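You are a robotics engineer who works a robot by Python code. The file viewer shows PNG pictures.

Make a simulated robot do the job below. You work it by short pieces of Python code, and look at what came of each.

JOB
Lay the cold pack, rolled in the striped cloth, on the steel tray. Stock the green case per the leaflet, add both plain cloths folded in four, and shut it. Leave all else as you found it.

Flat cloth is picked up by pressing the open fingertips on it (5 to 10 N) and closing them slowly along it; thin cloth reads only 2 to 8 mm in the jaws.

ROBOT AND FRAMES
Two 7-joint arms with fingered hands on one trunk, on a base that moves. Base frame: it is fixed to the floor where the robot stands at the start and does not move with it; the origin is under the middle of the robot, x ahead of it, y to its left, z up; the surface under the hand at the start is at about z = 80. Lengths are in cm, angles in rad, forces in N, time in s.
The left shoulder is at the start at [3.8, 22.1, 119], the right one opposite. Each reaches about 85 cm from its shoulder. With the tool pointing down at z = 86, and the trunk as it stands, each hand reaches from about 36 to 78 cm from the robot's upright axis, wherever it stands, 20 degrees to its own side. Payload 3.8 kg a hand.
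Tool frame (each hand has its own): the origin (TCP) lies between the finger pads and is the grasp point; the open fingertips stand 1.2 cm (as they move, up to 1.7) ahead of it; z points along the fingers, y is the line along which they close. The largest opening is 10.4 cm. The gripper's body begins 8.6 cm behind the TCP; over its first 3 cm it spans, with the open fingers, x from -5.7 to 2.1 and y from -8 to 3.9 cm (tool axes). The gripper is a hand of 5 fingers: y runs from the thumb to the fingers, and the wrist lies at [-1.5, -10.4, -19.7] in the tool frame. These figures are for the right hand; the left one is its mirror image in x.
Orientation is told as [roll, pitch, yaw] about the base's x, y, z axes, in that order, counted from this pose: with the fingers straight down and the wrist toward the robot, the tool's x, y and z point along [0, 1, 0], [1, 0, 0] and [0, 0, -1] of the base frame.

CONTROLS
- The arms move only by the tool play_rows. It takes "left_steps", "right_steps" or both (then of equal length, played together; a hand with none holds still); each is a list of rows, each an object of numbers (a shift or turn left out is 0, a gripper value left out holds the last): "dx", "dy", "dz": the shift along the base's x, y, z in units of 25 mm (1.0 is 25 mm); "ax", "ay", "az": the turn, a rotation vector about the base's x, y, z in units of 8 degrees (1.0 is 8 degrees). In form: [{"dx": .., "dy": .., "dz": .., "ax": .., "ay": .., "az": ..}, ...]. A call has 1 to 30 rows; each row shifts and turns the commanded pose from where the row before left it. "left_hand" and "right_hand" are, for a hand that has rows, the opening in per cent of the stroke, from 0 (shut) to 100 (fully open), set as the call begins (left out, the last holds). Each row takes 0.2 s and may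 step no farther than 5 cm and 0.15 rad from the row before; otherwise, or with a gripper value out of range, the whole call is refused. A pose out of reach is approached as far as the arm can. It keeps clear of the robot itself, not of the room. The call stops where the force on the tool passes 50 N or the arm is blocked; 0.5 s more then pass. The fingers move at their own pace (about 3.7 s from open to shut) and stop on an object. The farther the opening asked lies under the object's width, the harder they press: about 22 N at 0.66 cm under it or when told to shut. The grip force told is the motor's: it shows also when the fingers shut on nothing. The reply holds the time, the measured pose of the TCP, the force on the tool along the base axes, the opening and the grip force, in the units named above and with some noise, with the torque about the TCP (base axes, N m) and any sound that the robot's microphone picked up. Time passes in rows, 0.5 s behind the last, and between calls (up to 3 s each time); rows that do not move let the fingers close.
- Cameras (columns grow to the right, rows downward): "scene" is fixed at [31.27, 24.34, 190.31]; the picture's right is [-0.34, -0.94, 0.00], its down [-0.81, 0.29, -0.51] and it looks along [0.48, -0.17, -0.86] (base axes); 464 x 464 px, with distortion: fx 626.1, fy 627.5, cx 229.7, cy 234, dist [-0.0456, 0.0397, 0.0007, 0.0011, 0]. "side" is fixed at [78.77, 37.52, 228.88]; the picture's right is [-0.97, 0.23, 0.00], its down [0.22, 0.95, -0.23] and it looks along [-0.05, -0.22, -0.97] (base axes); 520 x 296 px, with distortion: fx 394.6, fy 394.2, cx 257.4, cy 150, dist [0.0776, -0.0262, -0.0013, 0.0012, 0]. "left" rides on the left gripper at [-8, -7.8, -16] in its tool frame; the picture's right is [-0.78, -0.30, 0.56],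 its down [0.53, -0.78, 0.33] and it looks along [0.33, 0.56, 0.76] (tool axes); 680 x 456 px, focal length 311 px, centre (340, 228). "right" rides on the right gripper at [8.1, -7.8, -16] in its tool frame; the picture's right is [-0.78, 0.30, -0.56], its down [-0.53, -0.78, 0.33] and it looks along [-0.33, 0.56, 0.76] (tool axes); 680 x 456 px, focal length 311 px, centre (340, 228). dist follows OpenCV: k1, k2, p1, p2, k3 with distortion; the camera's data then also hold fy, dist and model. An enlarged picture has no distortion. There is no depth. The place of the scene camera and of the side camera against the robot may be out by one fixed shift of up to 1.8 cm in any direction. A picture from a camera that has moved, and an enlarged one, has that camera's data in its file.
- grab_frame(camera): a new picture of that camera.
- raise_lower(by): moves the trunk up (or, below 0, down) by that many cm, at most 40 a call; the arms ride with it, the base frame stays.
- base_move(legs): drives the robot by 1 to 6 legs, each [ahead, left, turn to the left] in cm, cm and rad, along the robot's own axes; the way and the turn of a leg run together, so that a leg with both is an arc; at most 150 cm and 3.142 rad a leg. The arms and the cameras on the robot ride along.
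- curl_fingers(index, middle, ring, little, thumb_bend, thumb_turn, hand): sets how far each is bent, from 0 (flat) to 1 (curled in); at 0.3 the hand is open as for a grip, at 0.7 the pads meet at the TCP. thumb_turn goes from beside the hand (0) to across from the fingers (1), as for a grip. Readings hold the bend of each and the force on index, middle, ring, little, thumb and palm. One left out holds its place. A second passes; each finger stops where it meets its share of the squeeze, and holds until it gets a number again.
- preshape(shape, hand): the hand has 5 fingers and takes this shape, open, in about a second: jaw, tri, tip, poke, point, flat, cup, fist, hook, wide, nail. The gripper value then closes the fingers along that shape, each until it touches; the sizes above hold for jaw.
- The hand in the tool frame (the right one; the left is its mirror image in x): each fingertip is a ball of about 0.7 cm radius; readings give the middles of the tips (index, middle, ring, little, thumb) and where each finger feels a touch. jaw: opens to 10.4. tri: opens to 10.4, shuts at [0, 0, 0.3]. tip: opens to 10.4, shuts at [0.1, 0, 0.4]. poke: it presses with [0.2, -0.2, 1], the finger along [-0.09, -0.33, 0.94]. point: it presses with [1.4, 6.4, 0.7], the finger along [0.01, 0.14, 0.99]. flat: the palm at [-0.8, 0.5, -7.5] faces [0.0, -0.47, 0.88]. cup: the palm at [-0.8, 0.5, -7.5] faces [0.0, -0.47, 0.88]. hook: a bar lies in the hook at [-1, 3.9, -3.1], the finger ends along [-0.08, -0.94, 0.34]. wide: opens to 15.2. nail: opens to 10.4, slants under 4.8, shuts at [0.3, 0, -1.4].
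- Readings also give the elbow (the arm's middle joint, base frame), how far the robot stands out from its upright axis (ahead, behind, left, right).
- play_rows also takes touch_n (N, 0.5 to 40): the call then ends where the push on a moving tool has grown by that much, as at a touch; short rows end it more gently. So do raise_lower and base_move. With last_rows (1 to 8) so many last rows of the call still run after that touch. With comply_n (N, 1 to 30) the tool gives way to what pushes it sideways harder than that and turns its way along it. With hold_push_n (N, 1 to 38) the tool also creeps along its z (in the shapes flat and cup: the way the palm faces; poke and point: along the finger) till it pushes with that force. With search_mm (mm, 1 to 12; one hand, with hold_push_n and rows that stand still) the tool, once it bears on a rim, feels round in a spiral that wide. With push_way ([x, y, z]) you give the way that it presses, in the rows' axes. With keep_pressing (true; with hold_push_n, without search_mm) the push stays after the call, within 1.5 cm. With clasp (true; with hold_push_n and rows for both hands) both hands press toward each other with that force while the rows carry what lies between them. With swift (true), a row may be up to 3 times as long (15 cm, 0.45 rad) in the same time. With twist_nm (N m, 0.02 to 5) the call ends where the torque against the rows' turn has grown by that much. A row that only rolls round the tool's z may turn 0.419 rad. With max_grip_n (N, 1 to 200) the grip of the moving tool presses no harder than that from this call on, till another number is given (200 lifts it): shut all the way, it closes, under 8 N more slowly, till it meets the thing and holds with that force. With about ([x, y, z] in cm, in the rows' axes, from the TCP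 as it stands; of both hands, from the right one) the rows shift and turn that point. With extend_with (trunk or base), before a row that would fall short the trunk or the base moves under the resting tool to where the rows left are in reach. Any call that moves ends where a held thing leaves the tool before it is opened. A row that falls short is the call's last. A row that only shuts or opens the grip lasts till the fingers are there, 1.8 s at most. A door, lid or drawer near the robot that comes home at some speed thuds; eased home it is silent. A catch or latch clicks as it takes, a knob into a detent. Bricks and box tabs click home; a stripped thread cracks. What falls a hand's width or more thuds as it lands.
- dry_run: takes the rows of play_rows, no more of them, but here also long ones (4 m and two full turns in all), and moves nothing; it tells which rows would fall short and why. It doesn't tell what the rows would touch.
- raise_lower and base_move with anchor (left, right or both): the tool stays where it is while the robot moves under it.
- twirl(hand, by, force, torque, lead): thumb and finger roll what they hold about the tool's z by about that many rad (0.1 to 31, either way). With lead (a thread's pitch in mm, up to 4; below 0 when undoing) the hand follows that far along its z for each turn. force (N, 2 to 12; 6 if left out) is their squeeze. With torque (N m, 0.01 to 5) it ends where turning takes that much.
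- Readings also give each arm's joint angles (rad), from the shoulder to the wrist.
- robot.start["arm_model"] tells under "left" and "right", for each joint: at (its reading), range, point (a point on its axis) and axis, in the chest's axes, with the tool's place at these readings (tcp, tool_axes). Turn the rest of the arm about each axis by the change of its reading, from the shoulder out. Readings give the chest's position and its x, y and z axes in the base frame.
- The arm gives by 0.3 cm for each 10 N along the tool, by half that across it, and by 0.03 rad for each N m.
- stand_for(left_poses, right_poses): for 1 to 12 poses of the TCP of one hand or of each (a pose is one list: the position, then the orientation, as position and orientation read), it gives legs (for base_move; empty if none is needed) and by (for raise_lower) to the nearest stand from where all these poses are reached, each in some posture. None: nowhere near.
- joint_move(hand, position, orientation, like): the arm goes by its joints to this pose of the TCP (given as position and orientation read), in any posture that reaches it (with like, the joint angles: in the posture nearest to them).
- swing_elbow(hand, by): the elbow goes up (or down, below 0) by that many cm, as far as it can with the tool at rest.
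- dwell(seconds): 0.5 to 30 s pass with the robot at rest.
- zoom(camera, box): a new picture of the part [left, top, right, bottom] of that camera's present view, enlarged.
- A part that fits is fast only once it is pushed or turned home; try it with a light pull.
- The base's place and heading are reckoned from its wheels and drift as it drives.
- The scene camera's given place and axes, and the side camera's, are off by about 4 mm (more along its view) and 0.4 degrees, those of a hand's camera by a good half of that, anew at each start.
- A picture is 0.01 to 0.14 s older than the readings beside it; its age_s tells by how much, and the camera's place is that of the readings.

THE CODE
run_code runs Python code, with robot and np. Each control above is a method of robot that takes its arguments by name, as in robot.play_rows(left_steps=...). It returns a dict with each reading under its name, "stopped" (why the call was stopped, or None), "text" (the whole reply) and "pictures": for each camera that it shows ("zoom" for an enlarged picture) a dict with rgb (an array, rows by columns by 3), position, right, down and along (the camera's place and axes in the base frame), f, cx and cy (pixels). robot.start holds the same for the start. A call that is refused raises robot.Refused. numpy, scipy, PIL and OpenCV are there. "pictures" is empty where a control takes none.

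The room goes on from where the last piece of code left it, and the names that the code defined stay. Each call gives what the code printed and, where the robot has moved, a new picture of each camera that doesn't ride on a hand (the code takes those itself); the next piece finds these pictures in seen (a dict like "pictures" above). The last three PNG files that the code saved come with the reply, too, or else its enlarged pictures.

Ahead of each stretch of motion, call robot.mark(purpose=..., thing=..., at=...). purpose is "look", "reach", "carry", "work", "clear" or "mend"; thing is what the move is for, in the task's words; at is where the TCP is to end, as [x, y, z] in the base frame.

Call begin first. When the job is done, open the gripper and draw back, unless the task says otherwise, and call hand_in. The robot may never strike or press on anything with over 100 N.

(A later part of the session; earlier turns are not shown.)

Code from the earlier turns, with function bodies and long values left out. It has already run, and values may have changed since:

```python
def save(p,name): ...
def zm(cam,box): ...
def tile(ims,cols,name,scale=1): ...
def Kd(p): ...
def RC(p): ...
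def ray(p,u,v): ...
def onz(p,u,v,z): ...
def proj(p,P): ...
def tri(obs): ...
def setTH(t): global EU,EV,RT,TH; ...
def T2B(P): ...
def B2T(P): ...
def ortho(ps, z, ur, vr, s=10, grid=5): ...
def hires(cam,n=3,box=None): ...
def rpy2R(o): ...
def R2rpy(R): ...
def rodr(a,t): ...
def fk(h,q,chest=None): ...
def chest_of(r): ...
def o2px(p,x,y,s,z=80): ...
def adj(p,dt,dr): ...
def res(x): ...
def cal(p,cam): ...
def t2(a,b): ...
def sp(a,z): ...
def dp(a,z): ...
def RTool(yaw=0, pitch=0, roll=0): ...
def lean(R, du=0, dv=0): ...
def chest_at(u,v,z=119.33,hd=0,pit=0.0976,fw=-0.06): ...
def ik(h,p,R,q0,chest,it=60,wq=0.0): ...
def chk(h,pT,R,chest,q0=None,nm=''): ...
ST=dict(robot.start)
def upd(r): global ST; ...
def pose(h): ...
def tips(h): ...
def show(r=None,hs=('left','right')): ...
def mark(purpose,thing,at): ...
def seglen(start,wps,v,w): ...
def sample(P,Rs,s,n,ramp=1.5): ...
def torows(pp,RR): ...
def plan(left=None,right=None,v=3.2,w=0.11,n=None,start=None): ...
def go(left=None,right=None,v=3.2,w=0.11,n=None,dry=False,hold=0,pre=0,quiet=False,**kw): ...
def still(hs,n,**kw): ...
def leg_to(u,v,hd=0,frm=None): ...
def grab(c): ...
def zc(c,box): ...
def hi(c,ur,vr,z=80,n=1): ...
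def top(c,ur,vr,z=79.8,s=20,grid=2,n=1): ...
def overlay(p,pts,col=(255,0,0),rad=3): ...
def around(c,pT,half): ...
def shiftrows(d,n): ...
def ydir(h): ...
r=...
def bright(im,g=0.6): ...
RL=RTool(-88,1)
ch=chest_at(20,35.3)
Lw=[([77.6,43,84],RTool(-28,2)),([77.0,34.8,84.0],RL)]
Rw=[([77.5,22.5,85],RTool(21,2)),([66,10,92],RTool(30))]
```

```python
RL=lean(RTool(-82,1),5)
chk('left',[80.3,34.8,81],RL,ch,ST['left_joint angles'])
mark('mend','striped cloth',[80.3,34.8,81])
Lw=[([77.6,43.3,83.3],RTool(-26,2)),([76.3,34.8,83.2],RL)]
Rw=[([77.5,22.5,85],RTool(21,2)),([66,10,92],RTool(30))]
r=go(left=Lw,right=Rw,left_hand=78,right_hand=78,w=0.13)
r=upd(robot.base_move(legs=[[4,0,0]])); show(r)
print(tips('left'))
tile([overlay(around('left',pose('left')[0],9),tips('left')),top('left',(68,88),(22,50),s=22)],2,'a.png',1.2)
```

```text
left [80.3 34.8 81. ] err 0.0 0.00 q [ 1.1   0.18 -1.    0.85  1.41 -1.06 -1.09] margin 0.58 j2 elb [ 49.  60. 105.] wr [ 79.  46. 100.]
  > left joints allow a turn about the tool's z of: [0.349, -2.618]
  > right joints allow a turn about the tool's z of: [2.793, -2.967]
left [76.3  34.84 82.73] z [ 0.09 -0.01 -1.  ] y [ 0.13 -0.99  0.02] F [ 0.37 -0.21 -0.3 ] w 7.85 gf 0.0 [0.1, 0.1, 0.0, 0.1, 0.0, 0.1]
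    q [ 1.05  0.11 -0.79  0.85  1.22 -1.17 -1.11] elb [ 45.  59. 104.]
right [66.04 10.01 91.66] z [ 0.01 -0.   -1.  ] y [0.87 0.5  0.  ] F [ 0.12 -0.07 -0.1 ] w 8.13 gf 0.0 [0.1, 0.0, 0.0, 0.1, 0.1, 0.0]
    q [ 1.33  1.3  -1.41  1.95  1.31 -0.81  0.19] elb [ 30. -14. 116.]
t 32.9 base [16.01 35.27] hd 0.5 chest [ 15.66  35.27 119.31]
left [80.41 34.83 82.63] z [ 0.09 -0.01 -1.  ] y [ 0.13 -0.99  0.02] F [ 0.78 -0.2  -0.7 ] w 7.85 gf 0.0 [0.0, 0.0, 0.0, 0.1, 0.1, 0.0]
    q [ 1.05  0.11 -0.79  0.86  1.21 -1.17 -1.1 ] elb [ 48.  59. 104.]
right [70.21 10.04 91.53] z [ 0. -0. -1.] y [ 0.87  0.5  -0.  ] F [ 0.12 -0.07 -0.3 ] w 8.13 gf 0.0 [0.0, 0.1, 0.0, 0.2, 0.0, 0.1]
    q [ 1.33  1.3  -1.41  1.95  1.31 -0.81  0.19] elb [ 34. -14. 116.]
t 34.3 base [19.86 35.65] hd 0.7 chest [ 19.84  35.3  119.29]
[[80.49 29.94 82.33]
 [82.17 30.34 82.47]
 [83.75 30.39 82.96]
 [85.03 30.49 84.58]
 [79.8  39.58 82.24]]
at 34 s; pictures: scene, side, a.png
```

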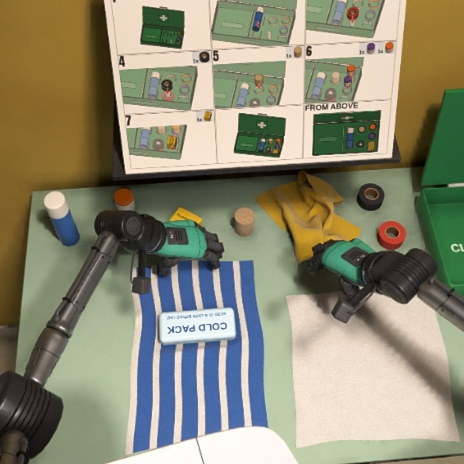

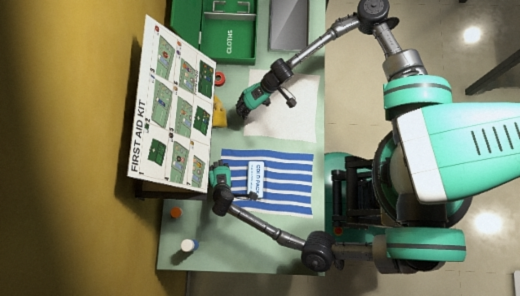

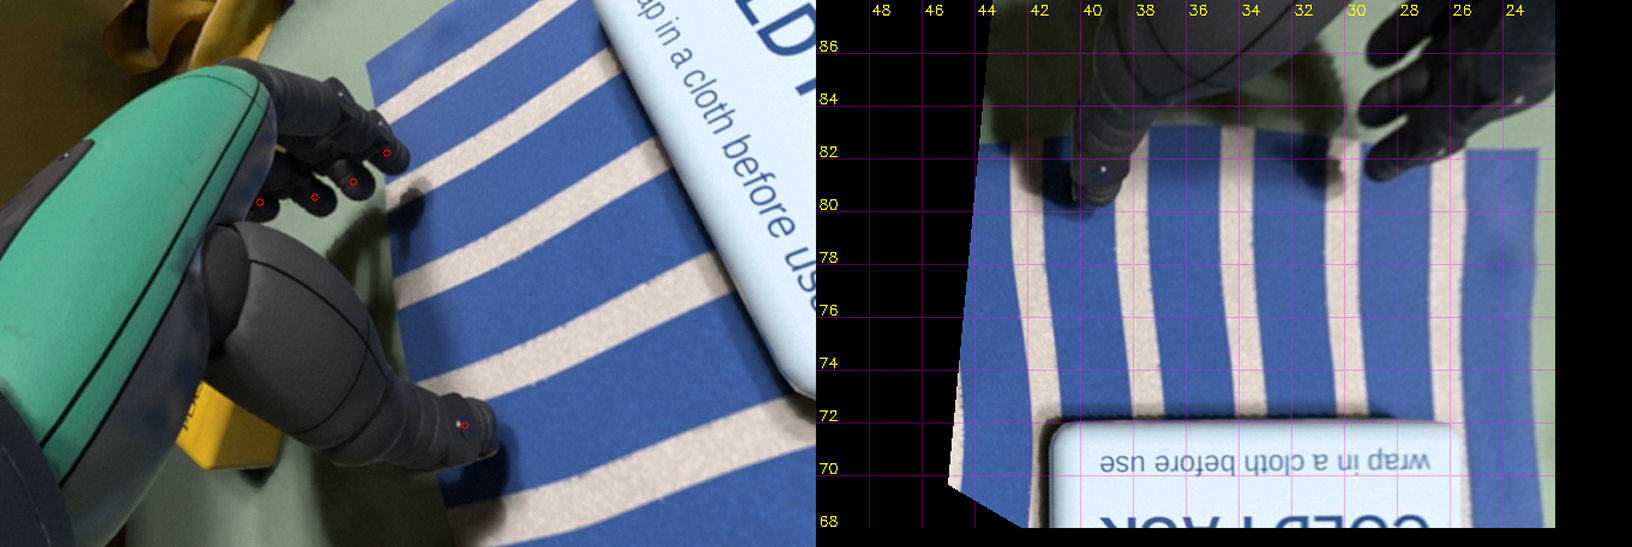

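```python
mark('work','striped cloth',[79.5,34.5,81])
r=go(left=[([80.0,34.6,81.15],RL)],n=4,hold=5,hold_push_n=8)
print(tips('left'))
r=upd(robot.play_rows(left_steps=[{'dx':0}]*7,left_hand=42,hold_push_n=8,max_grip_n=7)); show(r,['left'])
print(tips('left'))
tile([bright(around('left',pose('left')[0],9)['rgb']),top('left',(68,88),(22,50),s=22),around('scene',[76,34,81],17)['rgb'],bright(around('right',pose('left')[0],12)['rgb'])],2,'a.png',1.2)
```

```text
> left joints allow a turn about the tool's z of: [0.175, -2.443]
left [79.97 34.58 80.9 ] z [ 0.1  -0.01 -1.  ] y [ 0.14 -0.99  0.02] F [ 2.11 -0.14  7.5 ] w 8.13 gf 0.1 [0.0, 0.0, 0.0, 0.1, 3.7, 0.0]
    q [ 1.03  0.1  -0.79  0.83  1.2  -1.14 -1.12] elb [ 48.  58. 103.]
t 36.6 base [19.83 35.65] hd 0.7 chest [ 19.54  35.29 119.3 ]
[[80.09 29.69 80.57]
 [81.76 30.1  80.73]
 [83.34 30.16 81.23]
 [84.61 30.26 82.86]
 [79.39 39.47 80.44]]
  > left joints allow a turn about the tool's z of: [0.175, -2.443]
left [79.91 34.64 80.98] z [ 0.1  -0.01 -1.  ] y [ 0.14 -0.99  0.02] F [0.04 1.36 7.8 ] w 3.16 gf 0.5 [0.3, 0.1, 0.1, 0.1, 7.1, 0.0]
    q [ 1.03  0.1  -0.79  0.84  1.2  -1.14 -1.12] elb [ 48.  59. 103.]
t 39.3 base [19.83 35.65] hd 0.7 chest [ 19.51  35.31 119.3 ]
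[[79.67 32.71 80.62]
 [81.25 32.98 80.69]
 [82.77 33.78 81.26]
 [84.11 33.76 82.57]
 [79.62 37.65 80.6 ]]
at 39 s; pictures: scene, side, a.png
```

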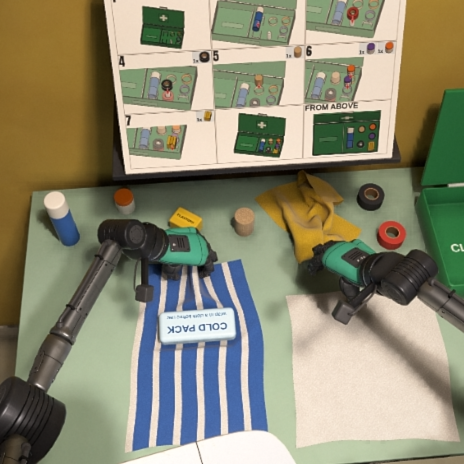

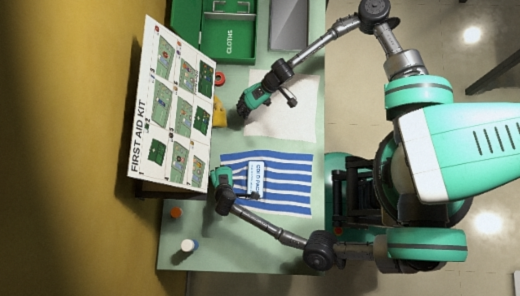

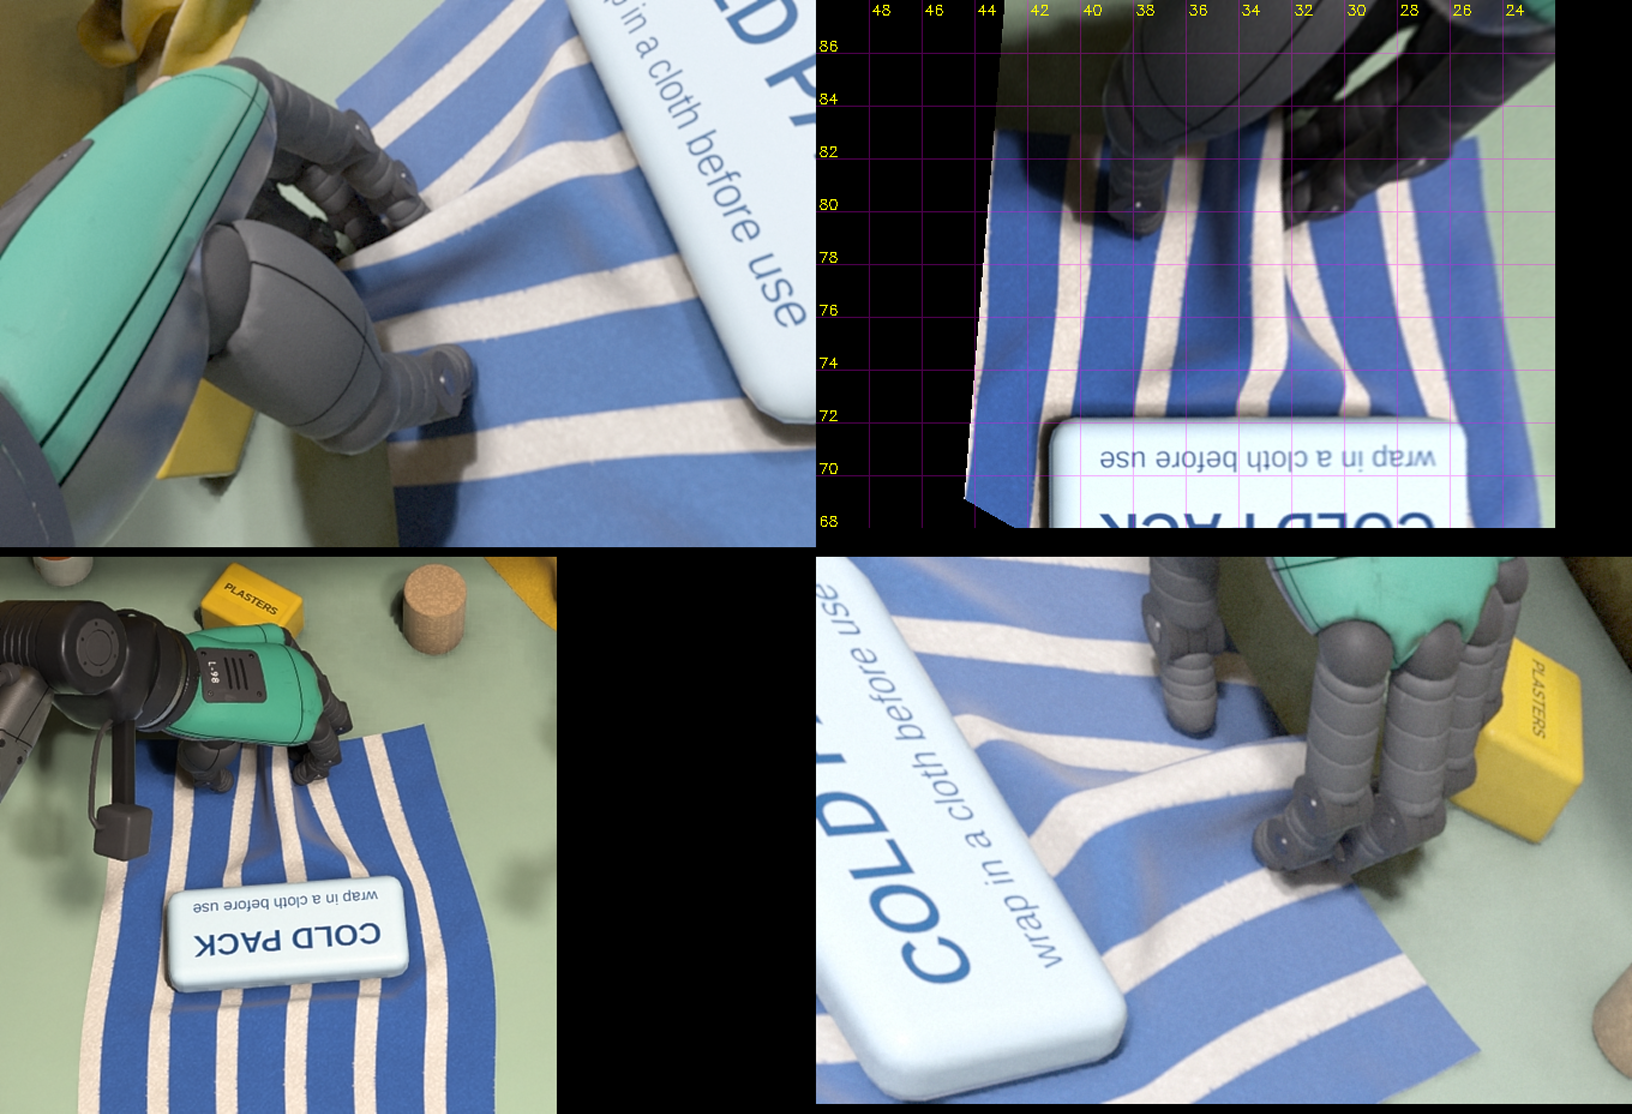

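```python
r=upd(robot.play_rows(left_steps=[{'dx':0}]*8,left_hand=0,hold_push_n=7,max_grip_n=15)); show(r,['left'])
print(tips('left'))
tile([bright(around('left',pose('left')[0],7)['rgb']),top('side',(44,88),(18,52),s=11),around('scene',[76,34,81],17)['rgb'],bright(around('right',pose('left')[0],9)['rgb'])],2,'a.png',1.2)
```

```text
> left joints allow a turn about the tool's z of: [0.175, -2.443]
left [79.95 34.48 80.97] z [ 0.09 -0.02 -1.  ] y [ 0.14 -0.99  0.03] F [1.14 0.01 8.2 ] w 0.0 gf 15.3 [1.4, 0.0, 0.0, 0.0, 0.1, 0.0]
    q [ 1.03  0.1  -0.78  0.84  1.21 -1.13 -1.13] elb [ 48.  58. 103.]
t 41.6 base [19.83 35.65] hd 0.7 chest [ 19.54  35.29 119.3 ]
[[79.47 34.08 80.49]
 [81.1  34.47 80.73]
 [82.63 34.82 81.19]
 [84.01 35.08 82.55]
 [79.83 35.45 80.8 ]]
at 42 s; pictures: scene, side, a.png
```

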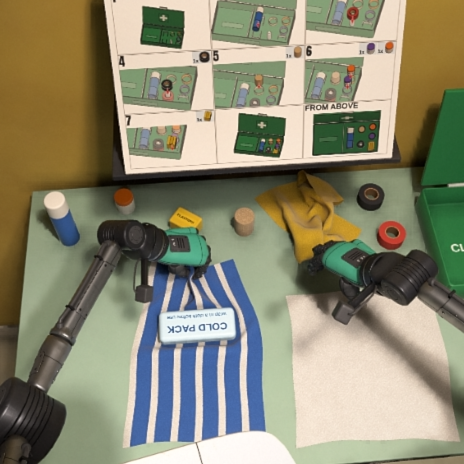

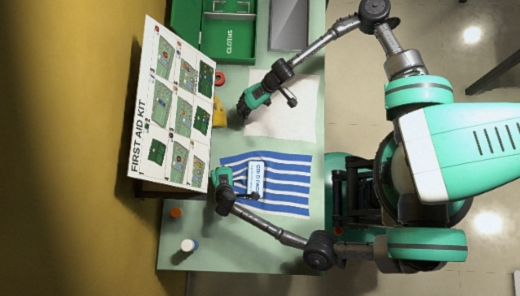

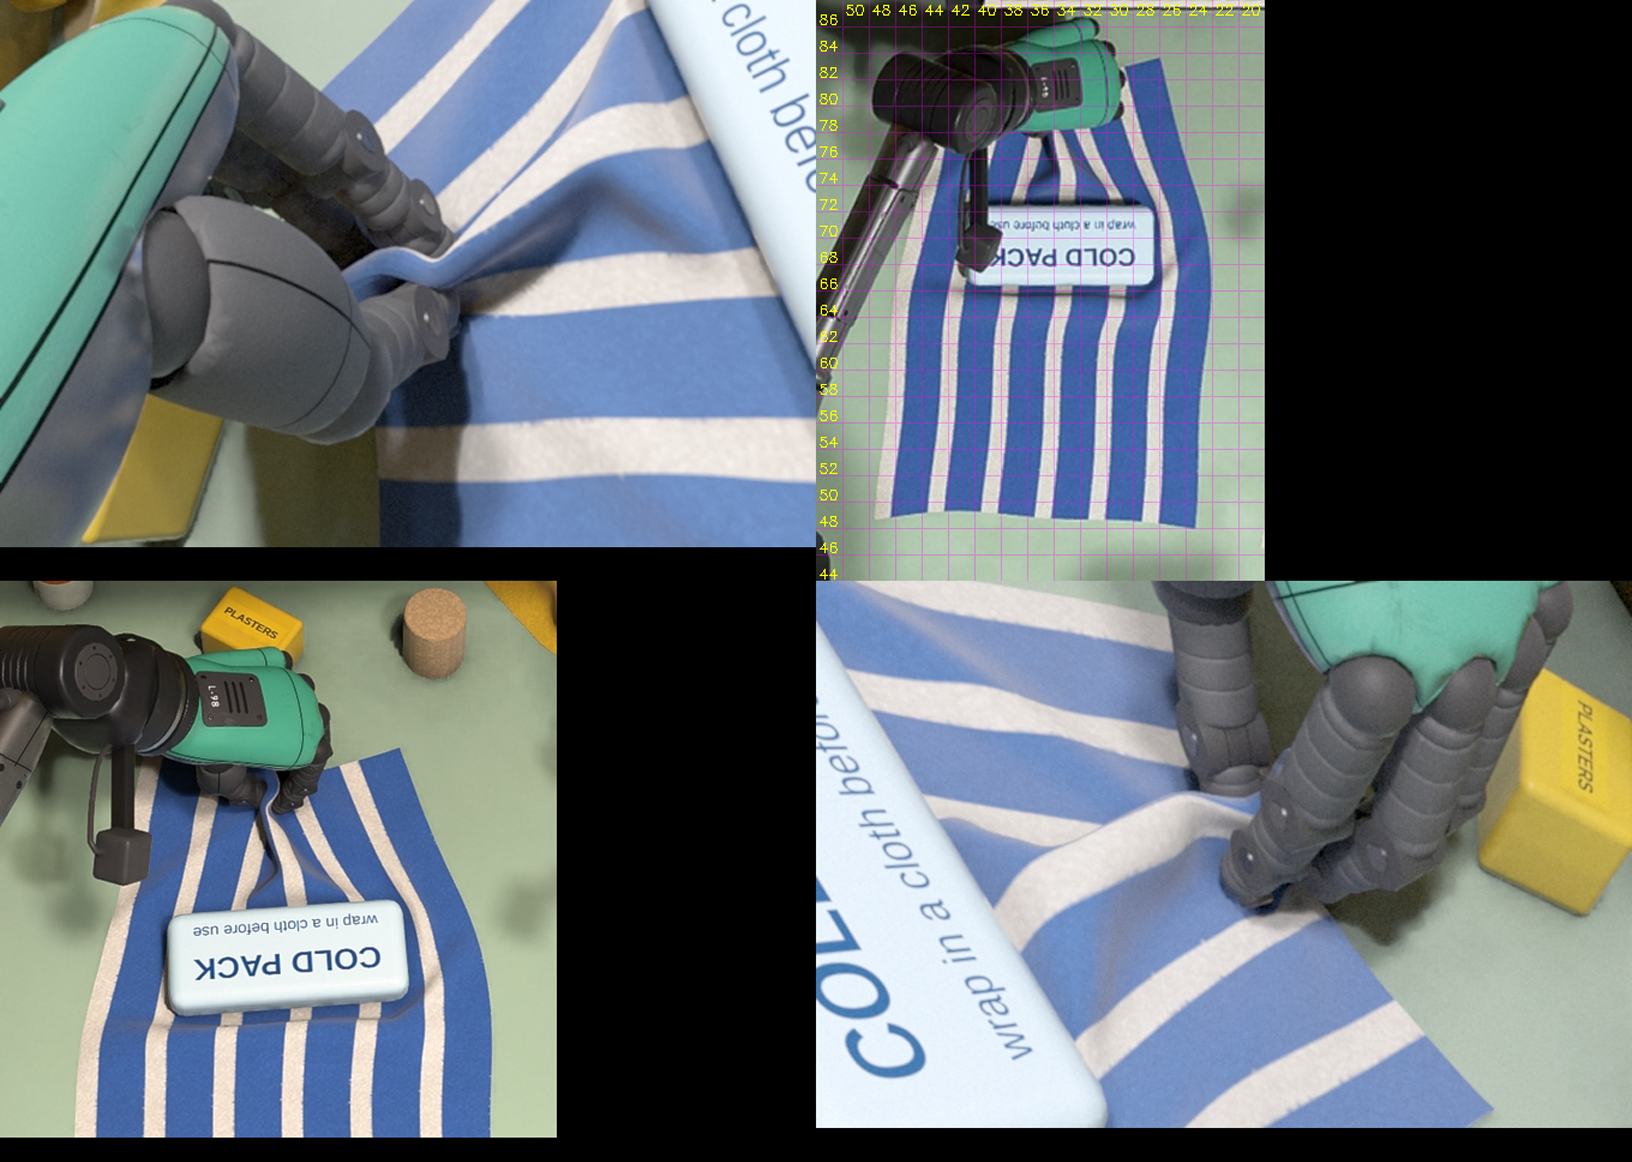

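```python
R0_=RTool(-85,1)
mark('work','striped cloth',[67,34.5,84.6])
Lw=[([78.6,34.5,84.4],lean(R0_,12)),([75.0,34.5,87.2],lean(R0_,24)),([70.5,34.5,87.6],lean(R0_,36)),([67.0,34.5,85.2],lean(R0_,45))]
go(left=Lw,dry=True)
r=go(left=Lw,v=1.5,w=0.08)
tile([bright(around('left',pose('left')[0],10)['rgb']),top('side',(44,88),(18,52),s=11),around('scene',[70,34,81],17)['rgb'],bright(around('right',pose('left')[0],12)['rgb'])],2,'a.png',1.2)
```

```text
8 rows; ['every row is in reach']
  > left joints allow a turn about the tool's z of: [4.014, -0.873]
left [67.01 34.65 84.75] z [ 0.71 -0.01 -0.71] y [ 0.05 -1.    0.07] F [ 0.56 -0.88 -1.2 ] w 0.0 gf 15.2 [0.0, 0.0, 0.1, 0.1, 0.0, 0.0]
    q [ 0.43  0.56 -0.87  2.02  0.42 -0.76 -0.73] elb [33. 71. 95.]
t 45.4 base [19.83 35.65] hd 0.7 chest [ 19.64  35.29 119.31]
at 46 s; pictures: scene, side, a.png
```

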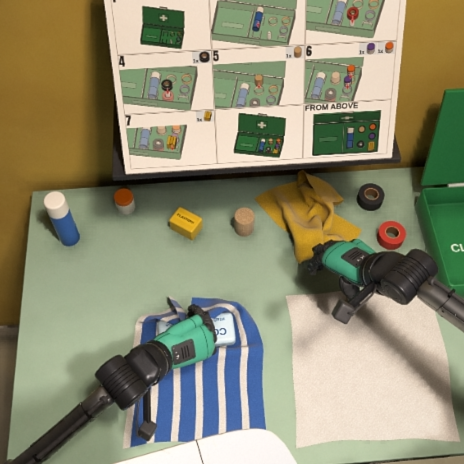

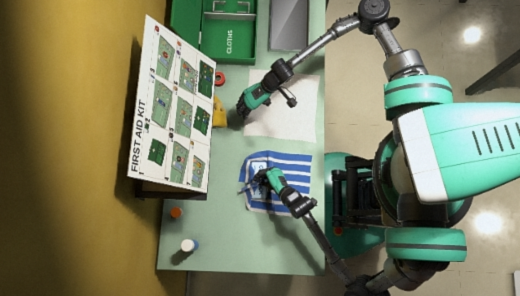

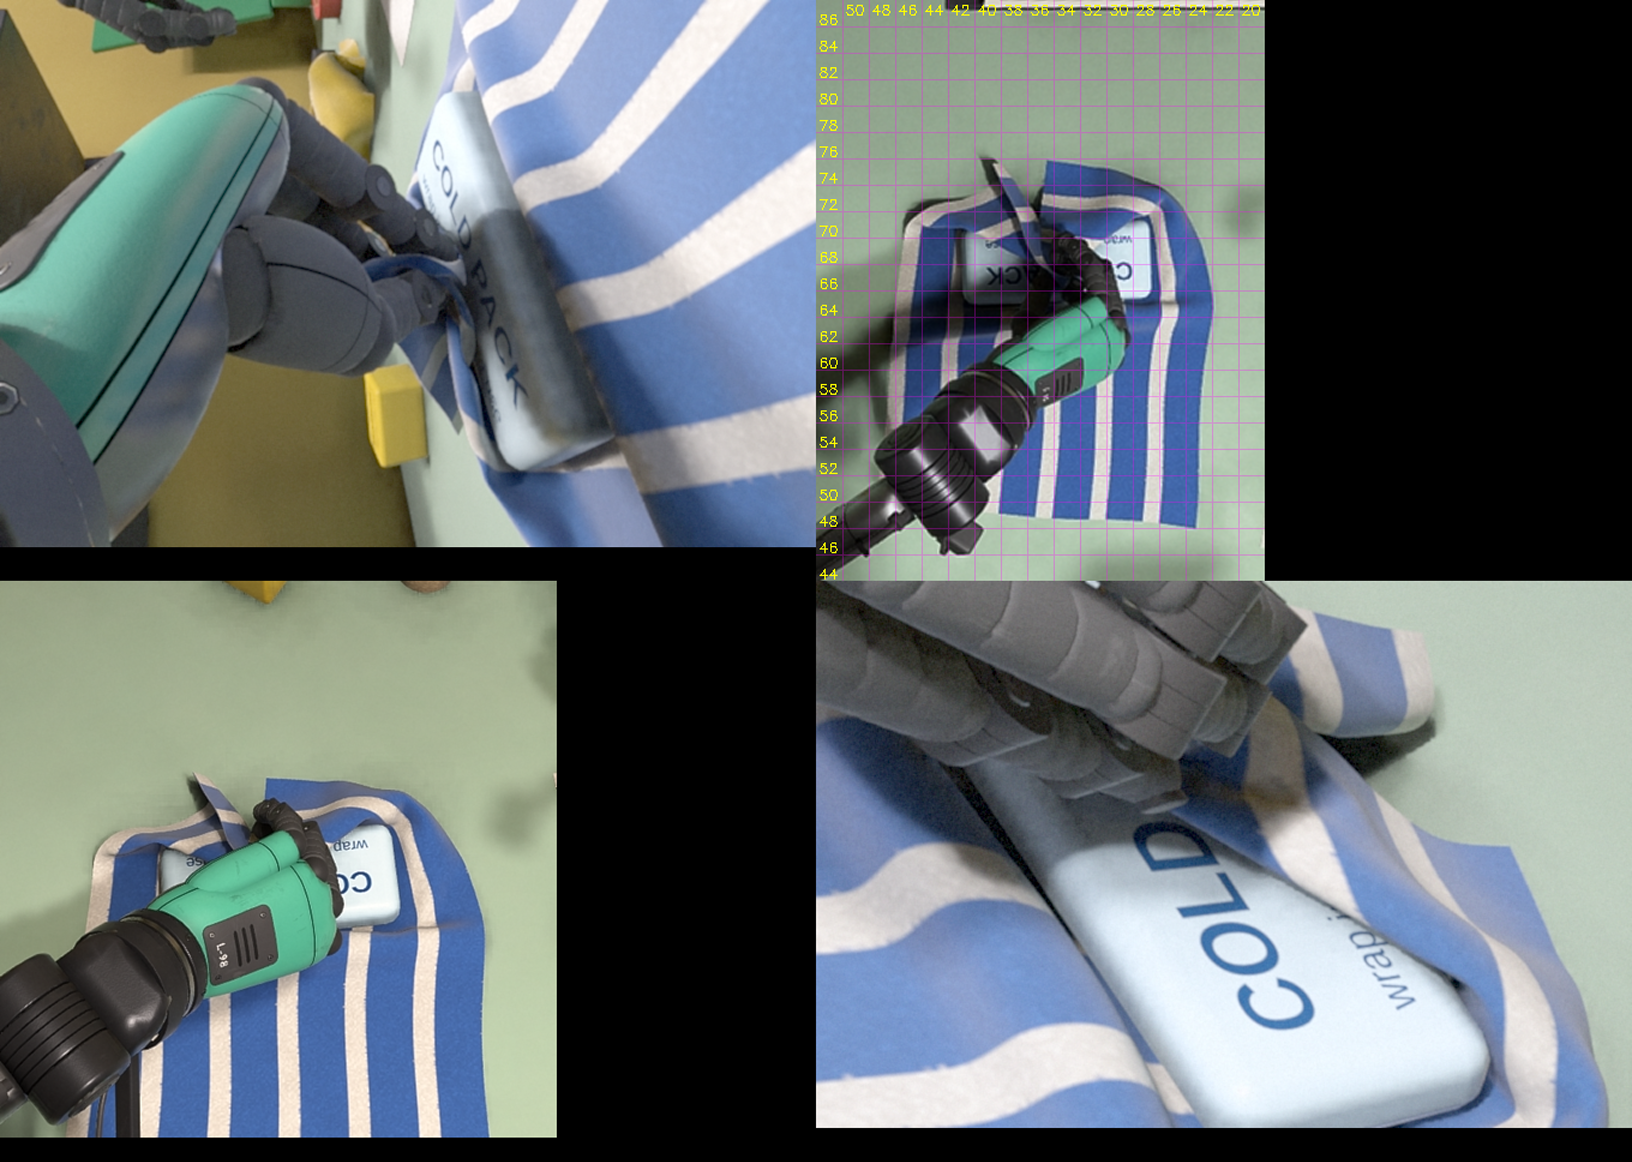

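```python
mark('mend','striped cloth',[79,34.5,81])
Lw=[([70.5,34.5,87.6],lean(R0_,36)),([75.0,34.5,86.6],lean(R0_,22)),([78.6,34.5,83.6],lean(R0_,10)),([79.3,34.5,81.2],lean(R0_,4))]
r=go(left=Lw,v=1.8,w=0.1)
r=upd(robot.play_rows(left_steps=[{'dx':0}]*16,left_hand=85,hold_push_n=4)); show(r,['left'])
tile([bright(around('left',pose('left')[0],11)['rgb']),top('side',(44,88),(18,52),s=11),around('scene',[74,34,81],17)['rgb'],bright(around('right',pose('left')[0],12)['rgb'])],2,'a.png',1.2)
```

```text
> left joints allow a turn about the tool's z of: [0.175, -2.618]
left [79.25 34.48 81.18] z [ 0.07 -0.02 -1.  ] y [ 0.08 -1.    0.03] F [ 0.18 -0.26  0.7 ] w 0.0 gf 15.4 [0.0, 0.0, 0.0, 0.0, 0.0, 0.0]
    q [ 1.05  0.09 -0.8   0.8   1.25 -1.18 -1.18] elb [ 48.  58. 104.]
t 48.2 base [19.83 35.65] hd 0.7 chest [ 19.61  35.31 119.31]
  > left joints allow a turn about the tool's z of: [0.175, -2.618]
left [79.3  34.43 80.92] z [ 0.07 -0.02 -1.  ] y [ 0.08 -1.    0.02] F [-0.77 -0.21  5.2 ] w 8.87 gf 0.0 [0.0, 0.1, 0.0, 0.0, 0.2, 0.1]
    q [ 1.06  0.08 -0.8   0.78  1.25 -1.18 -1.19] elb [ 49.  58. 104.]
t 52.5 base [19.83 35.65] hd 0.7 chest [ 19.58  35.3  119.32]
at 53 s; pictures: scene, side, a.png
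```

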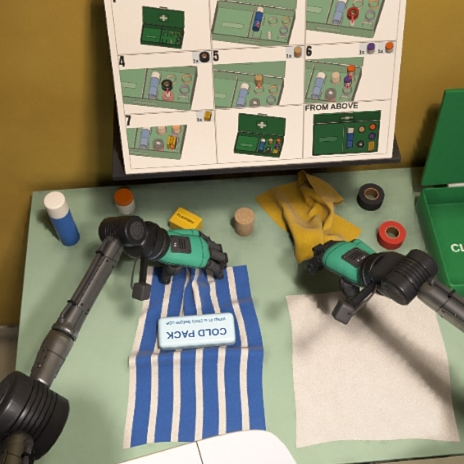

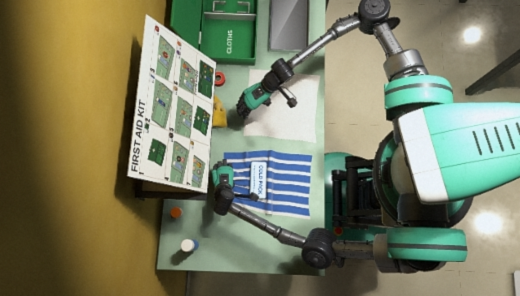

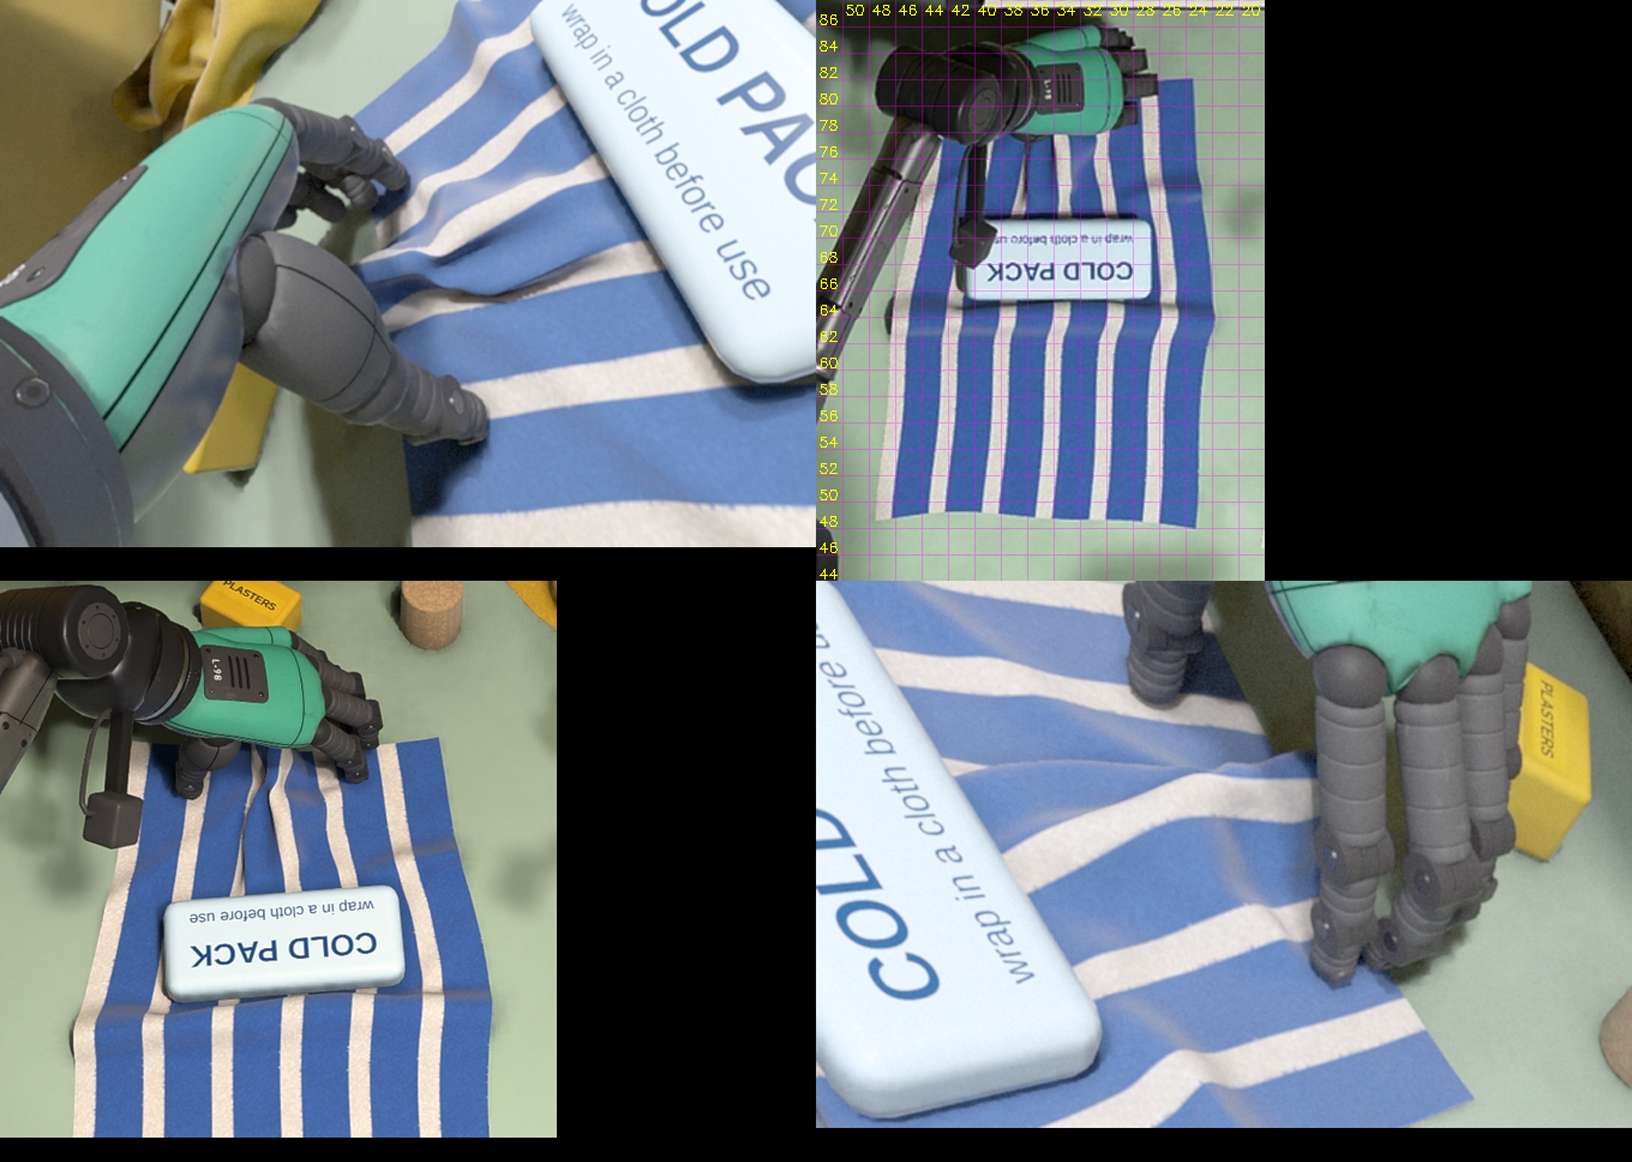

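```python
tile([top('scene',(60,88),(18,52),s=20,n=2),top('right',(60,88),(18,52),s=20),top('left',(60,88),(18,52),s=20),top('side',(60,88),(18,52),s=20)],2,'a.png')
```

```text
at 53 s; pictures: a.png
```

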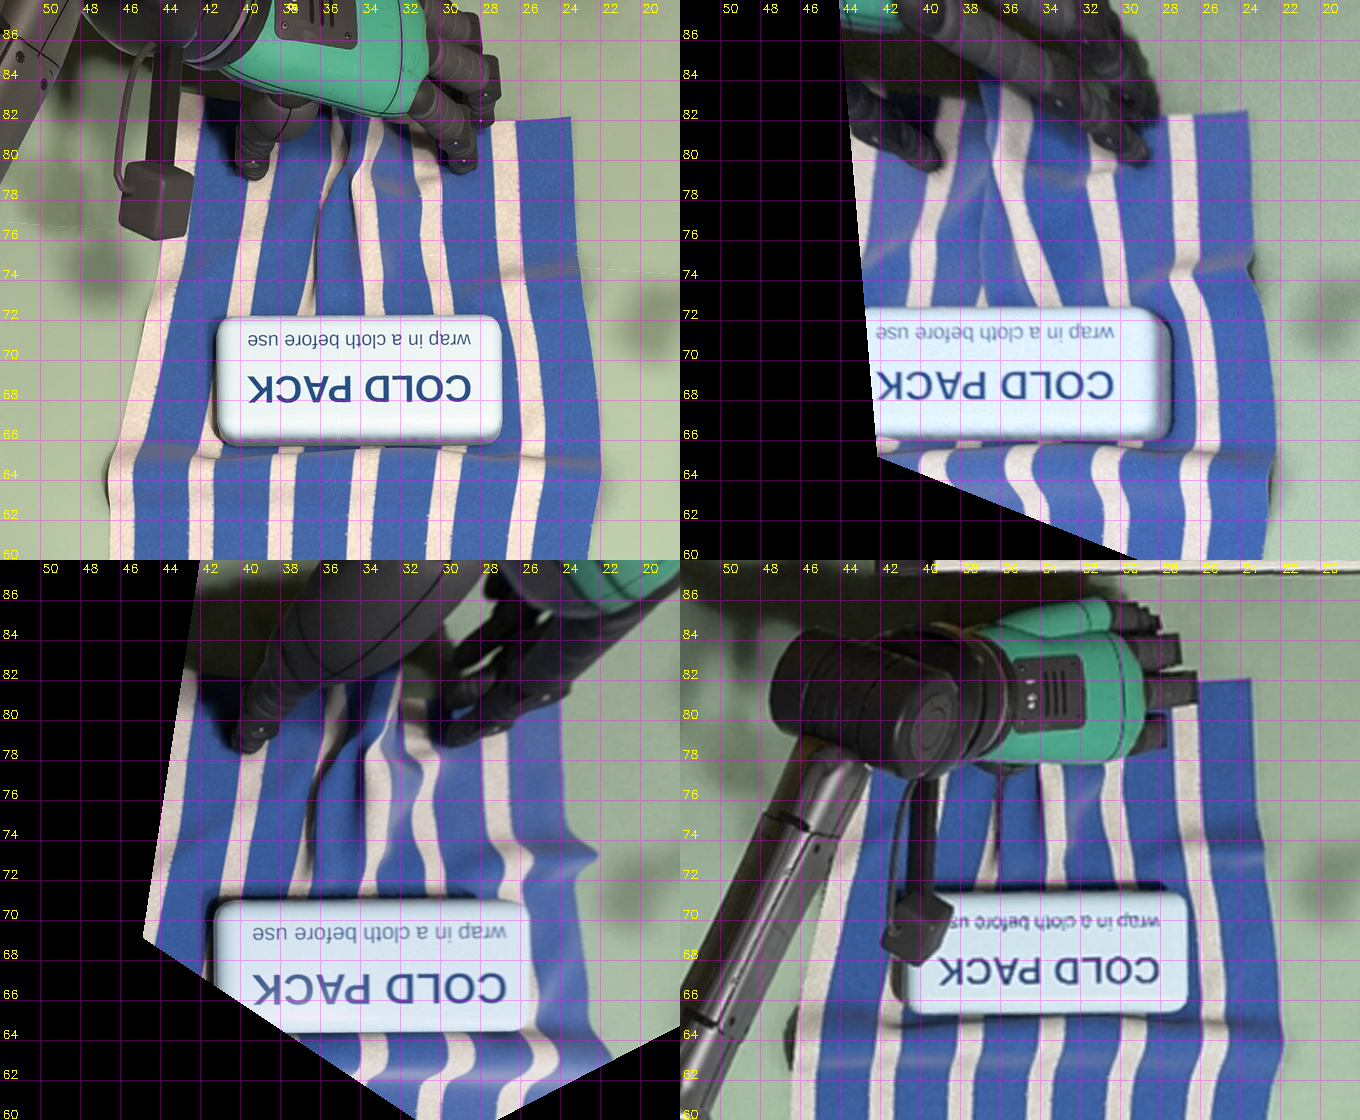

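```python
RL=lean(RTool(-85,1),3); RRr=lean(RTool(85,1),3)
chk('right',[80.3,27.3,81],RRr,chest_of(ST),ST['right_joint angles'])
mark('reach','striped cloth',[80.3,39.8,81])
r=go(left=[([79.3,34.8,83.2],RL)],right=[([71.5,12,90.5],RTool(42))],n=3,quiet=True)
Lw=[([79.8,38.5,83.0],RL),([80.2,39.8,82.2],RL)]
Rw=[([78.5,23,85],lean(RTool(75,1),3)),([80.3,27.2,82.2],RRr)]
r=go(left=Lw,right=Rw,left_hand=40,right_hand=40,v=2,w=0.1)
print(tips('left')); print(tips('right'))
tile([top('left',(70,88),(26,50),s=25),top('right',(70,88),(18,42),s=25),around('scene',[76,34,81],17)['rgb'],around('side',[76,34,81],17)['rgb']],2,'a.png',1.2)
```

```text
right [80.3 27.3 81. ] err 0.0 0.00 q [ 1.09  0.31 -0.92  0.84  1.49 -1.19 -1.27] margin 0.72 j2 elb [ 49.   7. 105.] wr [ 80.  16. 101.]
  > left joints allow a turn about the tool's z of: [0.175, -2.793]
  > right joints allow a turn about the tool's z of: [2.967, -0.349]
left [80.18 39.74 82.2 ] z [ 0.05 -0.02 -1.  ] y [ 0.09 -1.    0.02] F [ 0.35 -0.52 -0.1 ] w 4.2 gf 0.1 [0.0, 0.0, 0.0, 0.0, 0.1, 0.0]
    q [ 1.06  0.18 -0.75  0.82  1.28 -1.25 -1.22] elb [ 48.  61. 104.]
right [80.29 27.14 82.17] z [ 0.06  0.01 -1.  ] y [0.09 1.   0.02] F [ 0.05 -0.19 -0.1 ] w 4.18 gf 0.3 [0.0, 0.1, 0.0, 0.0, 0.1, 0.0]
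    q [ 1.26  0.41 -1.33  0.89  1.85 -1.05 -1.25] elb [ 50.   4. 109.]
t 56.5 base [19.82 35.65] hd 0.7 chest [ 19.66  35.29 119.3 ]
[[79.88 36.92 81.83]
 [81.59 37.02 81.95]
 [83.28 37.26 82.38]
 [84.65 37.15 83.62]
 [79.9  42.64 81.81]]
[[79.92 29.99 81.81]
 [81.65 29.82 81.85]
 [83.3  29.69 82.37]
 [84.8  29.8  83.75]
 [80.02 24.34 81.91]]
at 56 s; pictures: scene, side, a.png
```

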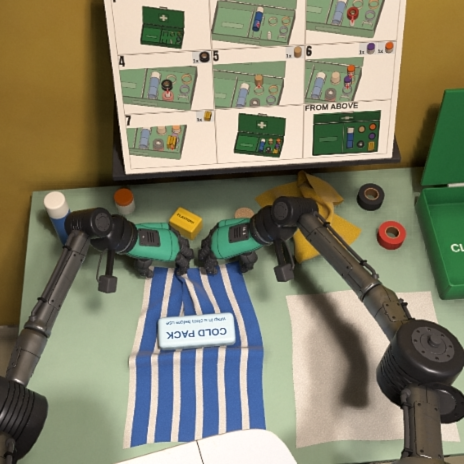

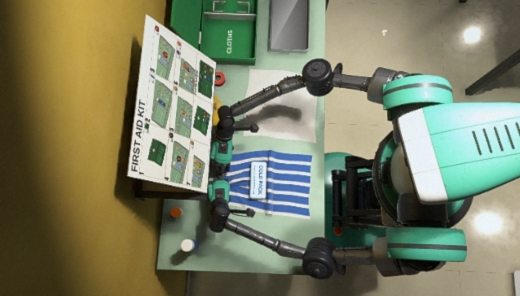

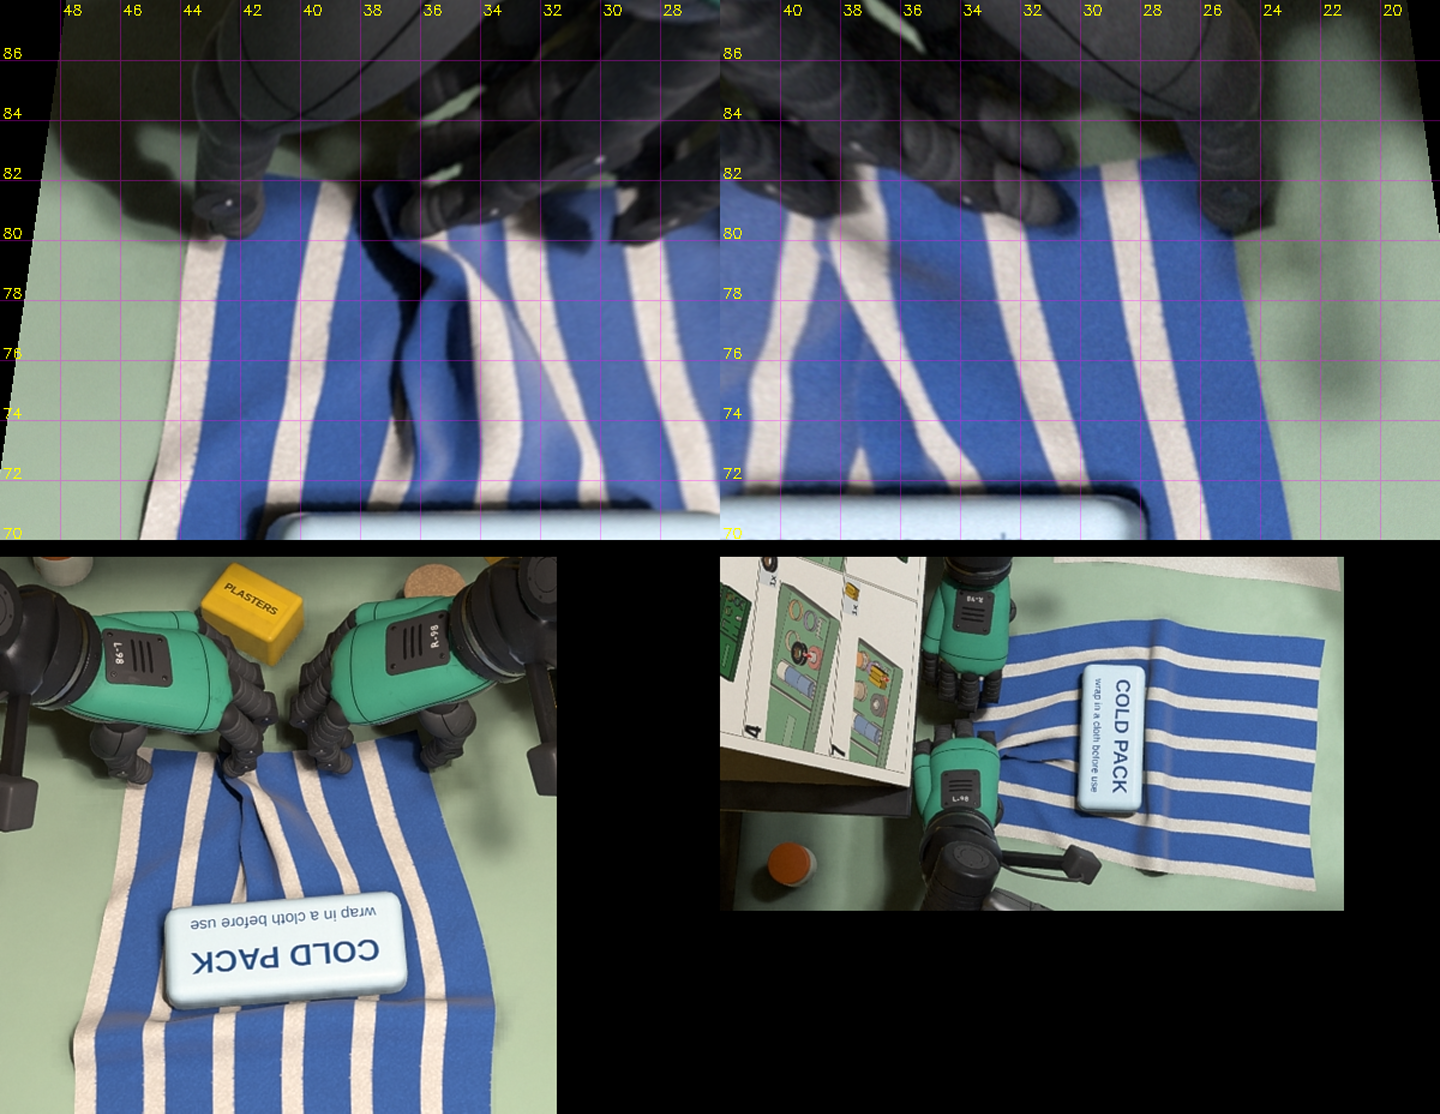

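```python
mark('mend','striped cloth',[80.3,26,81])
r=go(left=[([80.0,39.4,84.3],RL),([80.0,41.3,84.6],RL)],right=[([80.3,28.0,82.3],RRr),([80.3,29.1,82.0],RRr)],v=1.5,quiet=True)
r=go(right=[([80.3,29.1,81.15],RRr)],n=2,hold=5,hold_push_n=8)
r=upd(robot.play_rows(right_steps=shiftrows([0,-2.0,0],8)+[{'dx':0}]*3,right_hand=0,hold_push_n=8,max_grip_n=7)); show(r,['right'])
print(tips('right'))
tile([top('left',(70,88),(26,50),s=25),bright(around('right',pose('right')[0],8)['rgb']),around('scene',[76,34,81],17)['rgb'],around('side',[76,34,81],17)['rgb']],2,'a.png',1.2)
```

```text
> right joints allow a turn about the tool's z of: [2.967, -0.175]
right [80.31 29.07 81.17] z [ 0.05  0.01 -1.  ] y [0.08 1.   0.02] F [-0.67 -0.19  6.8 ] w 4.28 gf 0.0 [0.0, 0.1, 0.1, 0.0, 0.5, 0.1]
    q [ 1.25  0.35 -1.32  0.82  1.83 -1.04 -1.26] elb [ 50.   6. 108.]
t 59.5 base [19.83 35.65] hd 0.7 chest [ 19.54  35.33 119.29]
  > right joints allow a turn about the tool's z of: [2.967, -0.175]
right [80.25 27.1  81.2 ] z [ 0.05  0.02 -1.  ] y [0.08 1.   0.02] F [-1.33 -1.93  9.  ] w 0.0 gf 6.7 [0.1, 0.0, 0.0, 0.0, 6.1, 0.0]
    q [ 1.24  0.39 -1.3   0.84  1.84 -1.06 -1.29] elb [ 50.   5. 108.]
t 62.2 base [19.82 35.65] hd 0.7 chest [ 19.49  35.3  119.29]
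[[79.6  27.4  80.72]
 [81.35 27.07 80.73]
 [82.99 26.79 81.31]
 [84.45 26.83 82.79]
 [80.22 26.55 80.77]]
at 63 s; pictures: scene, side, a.png
```

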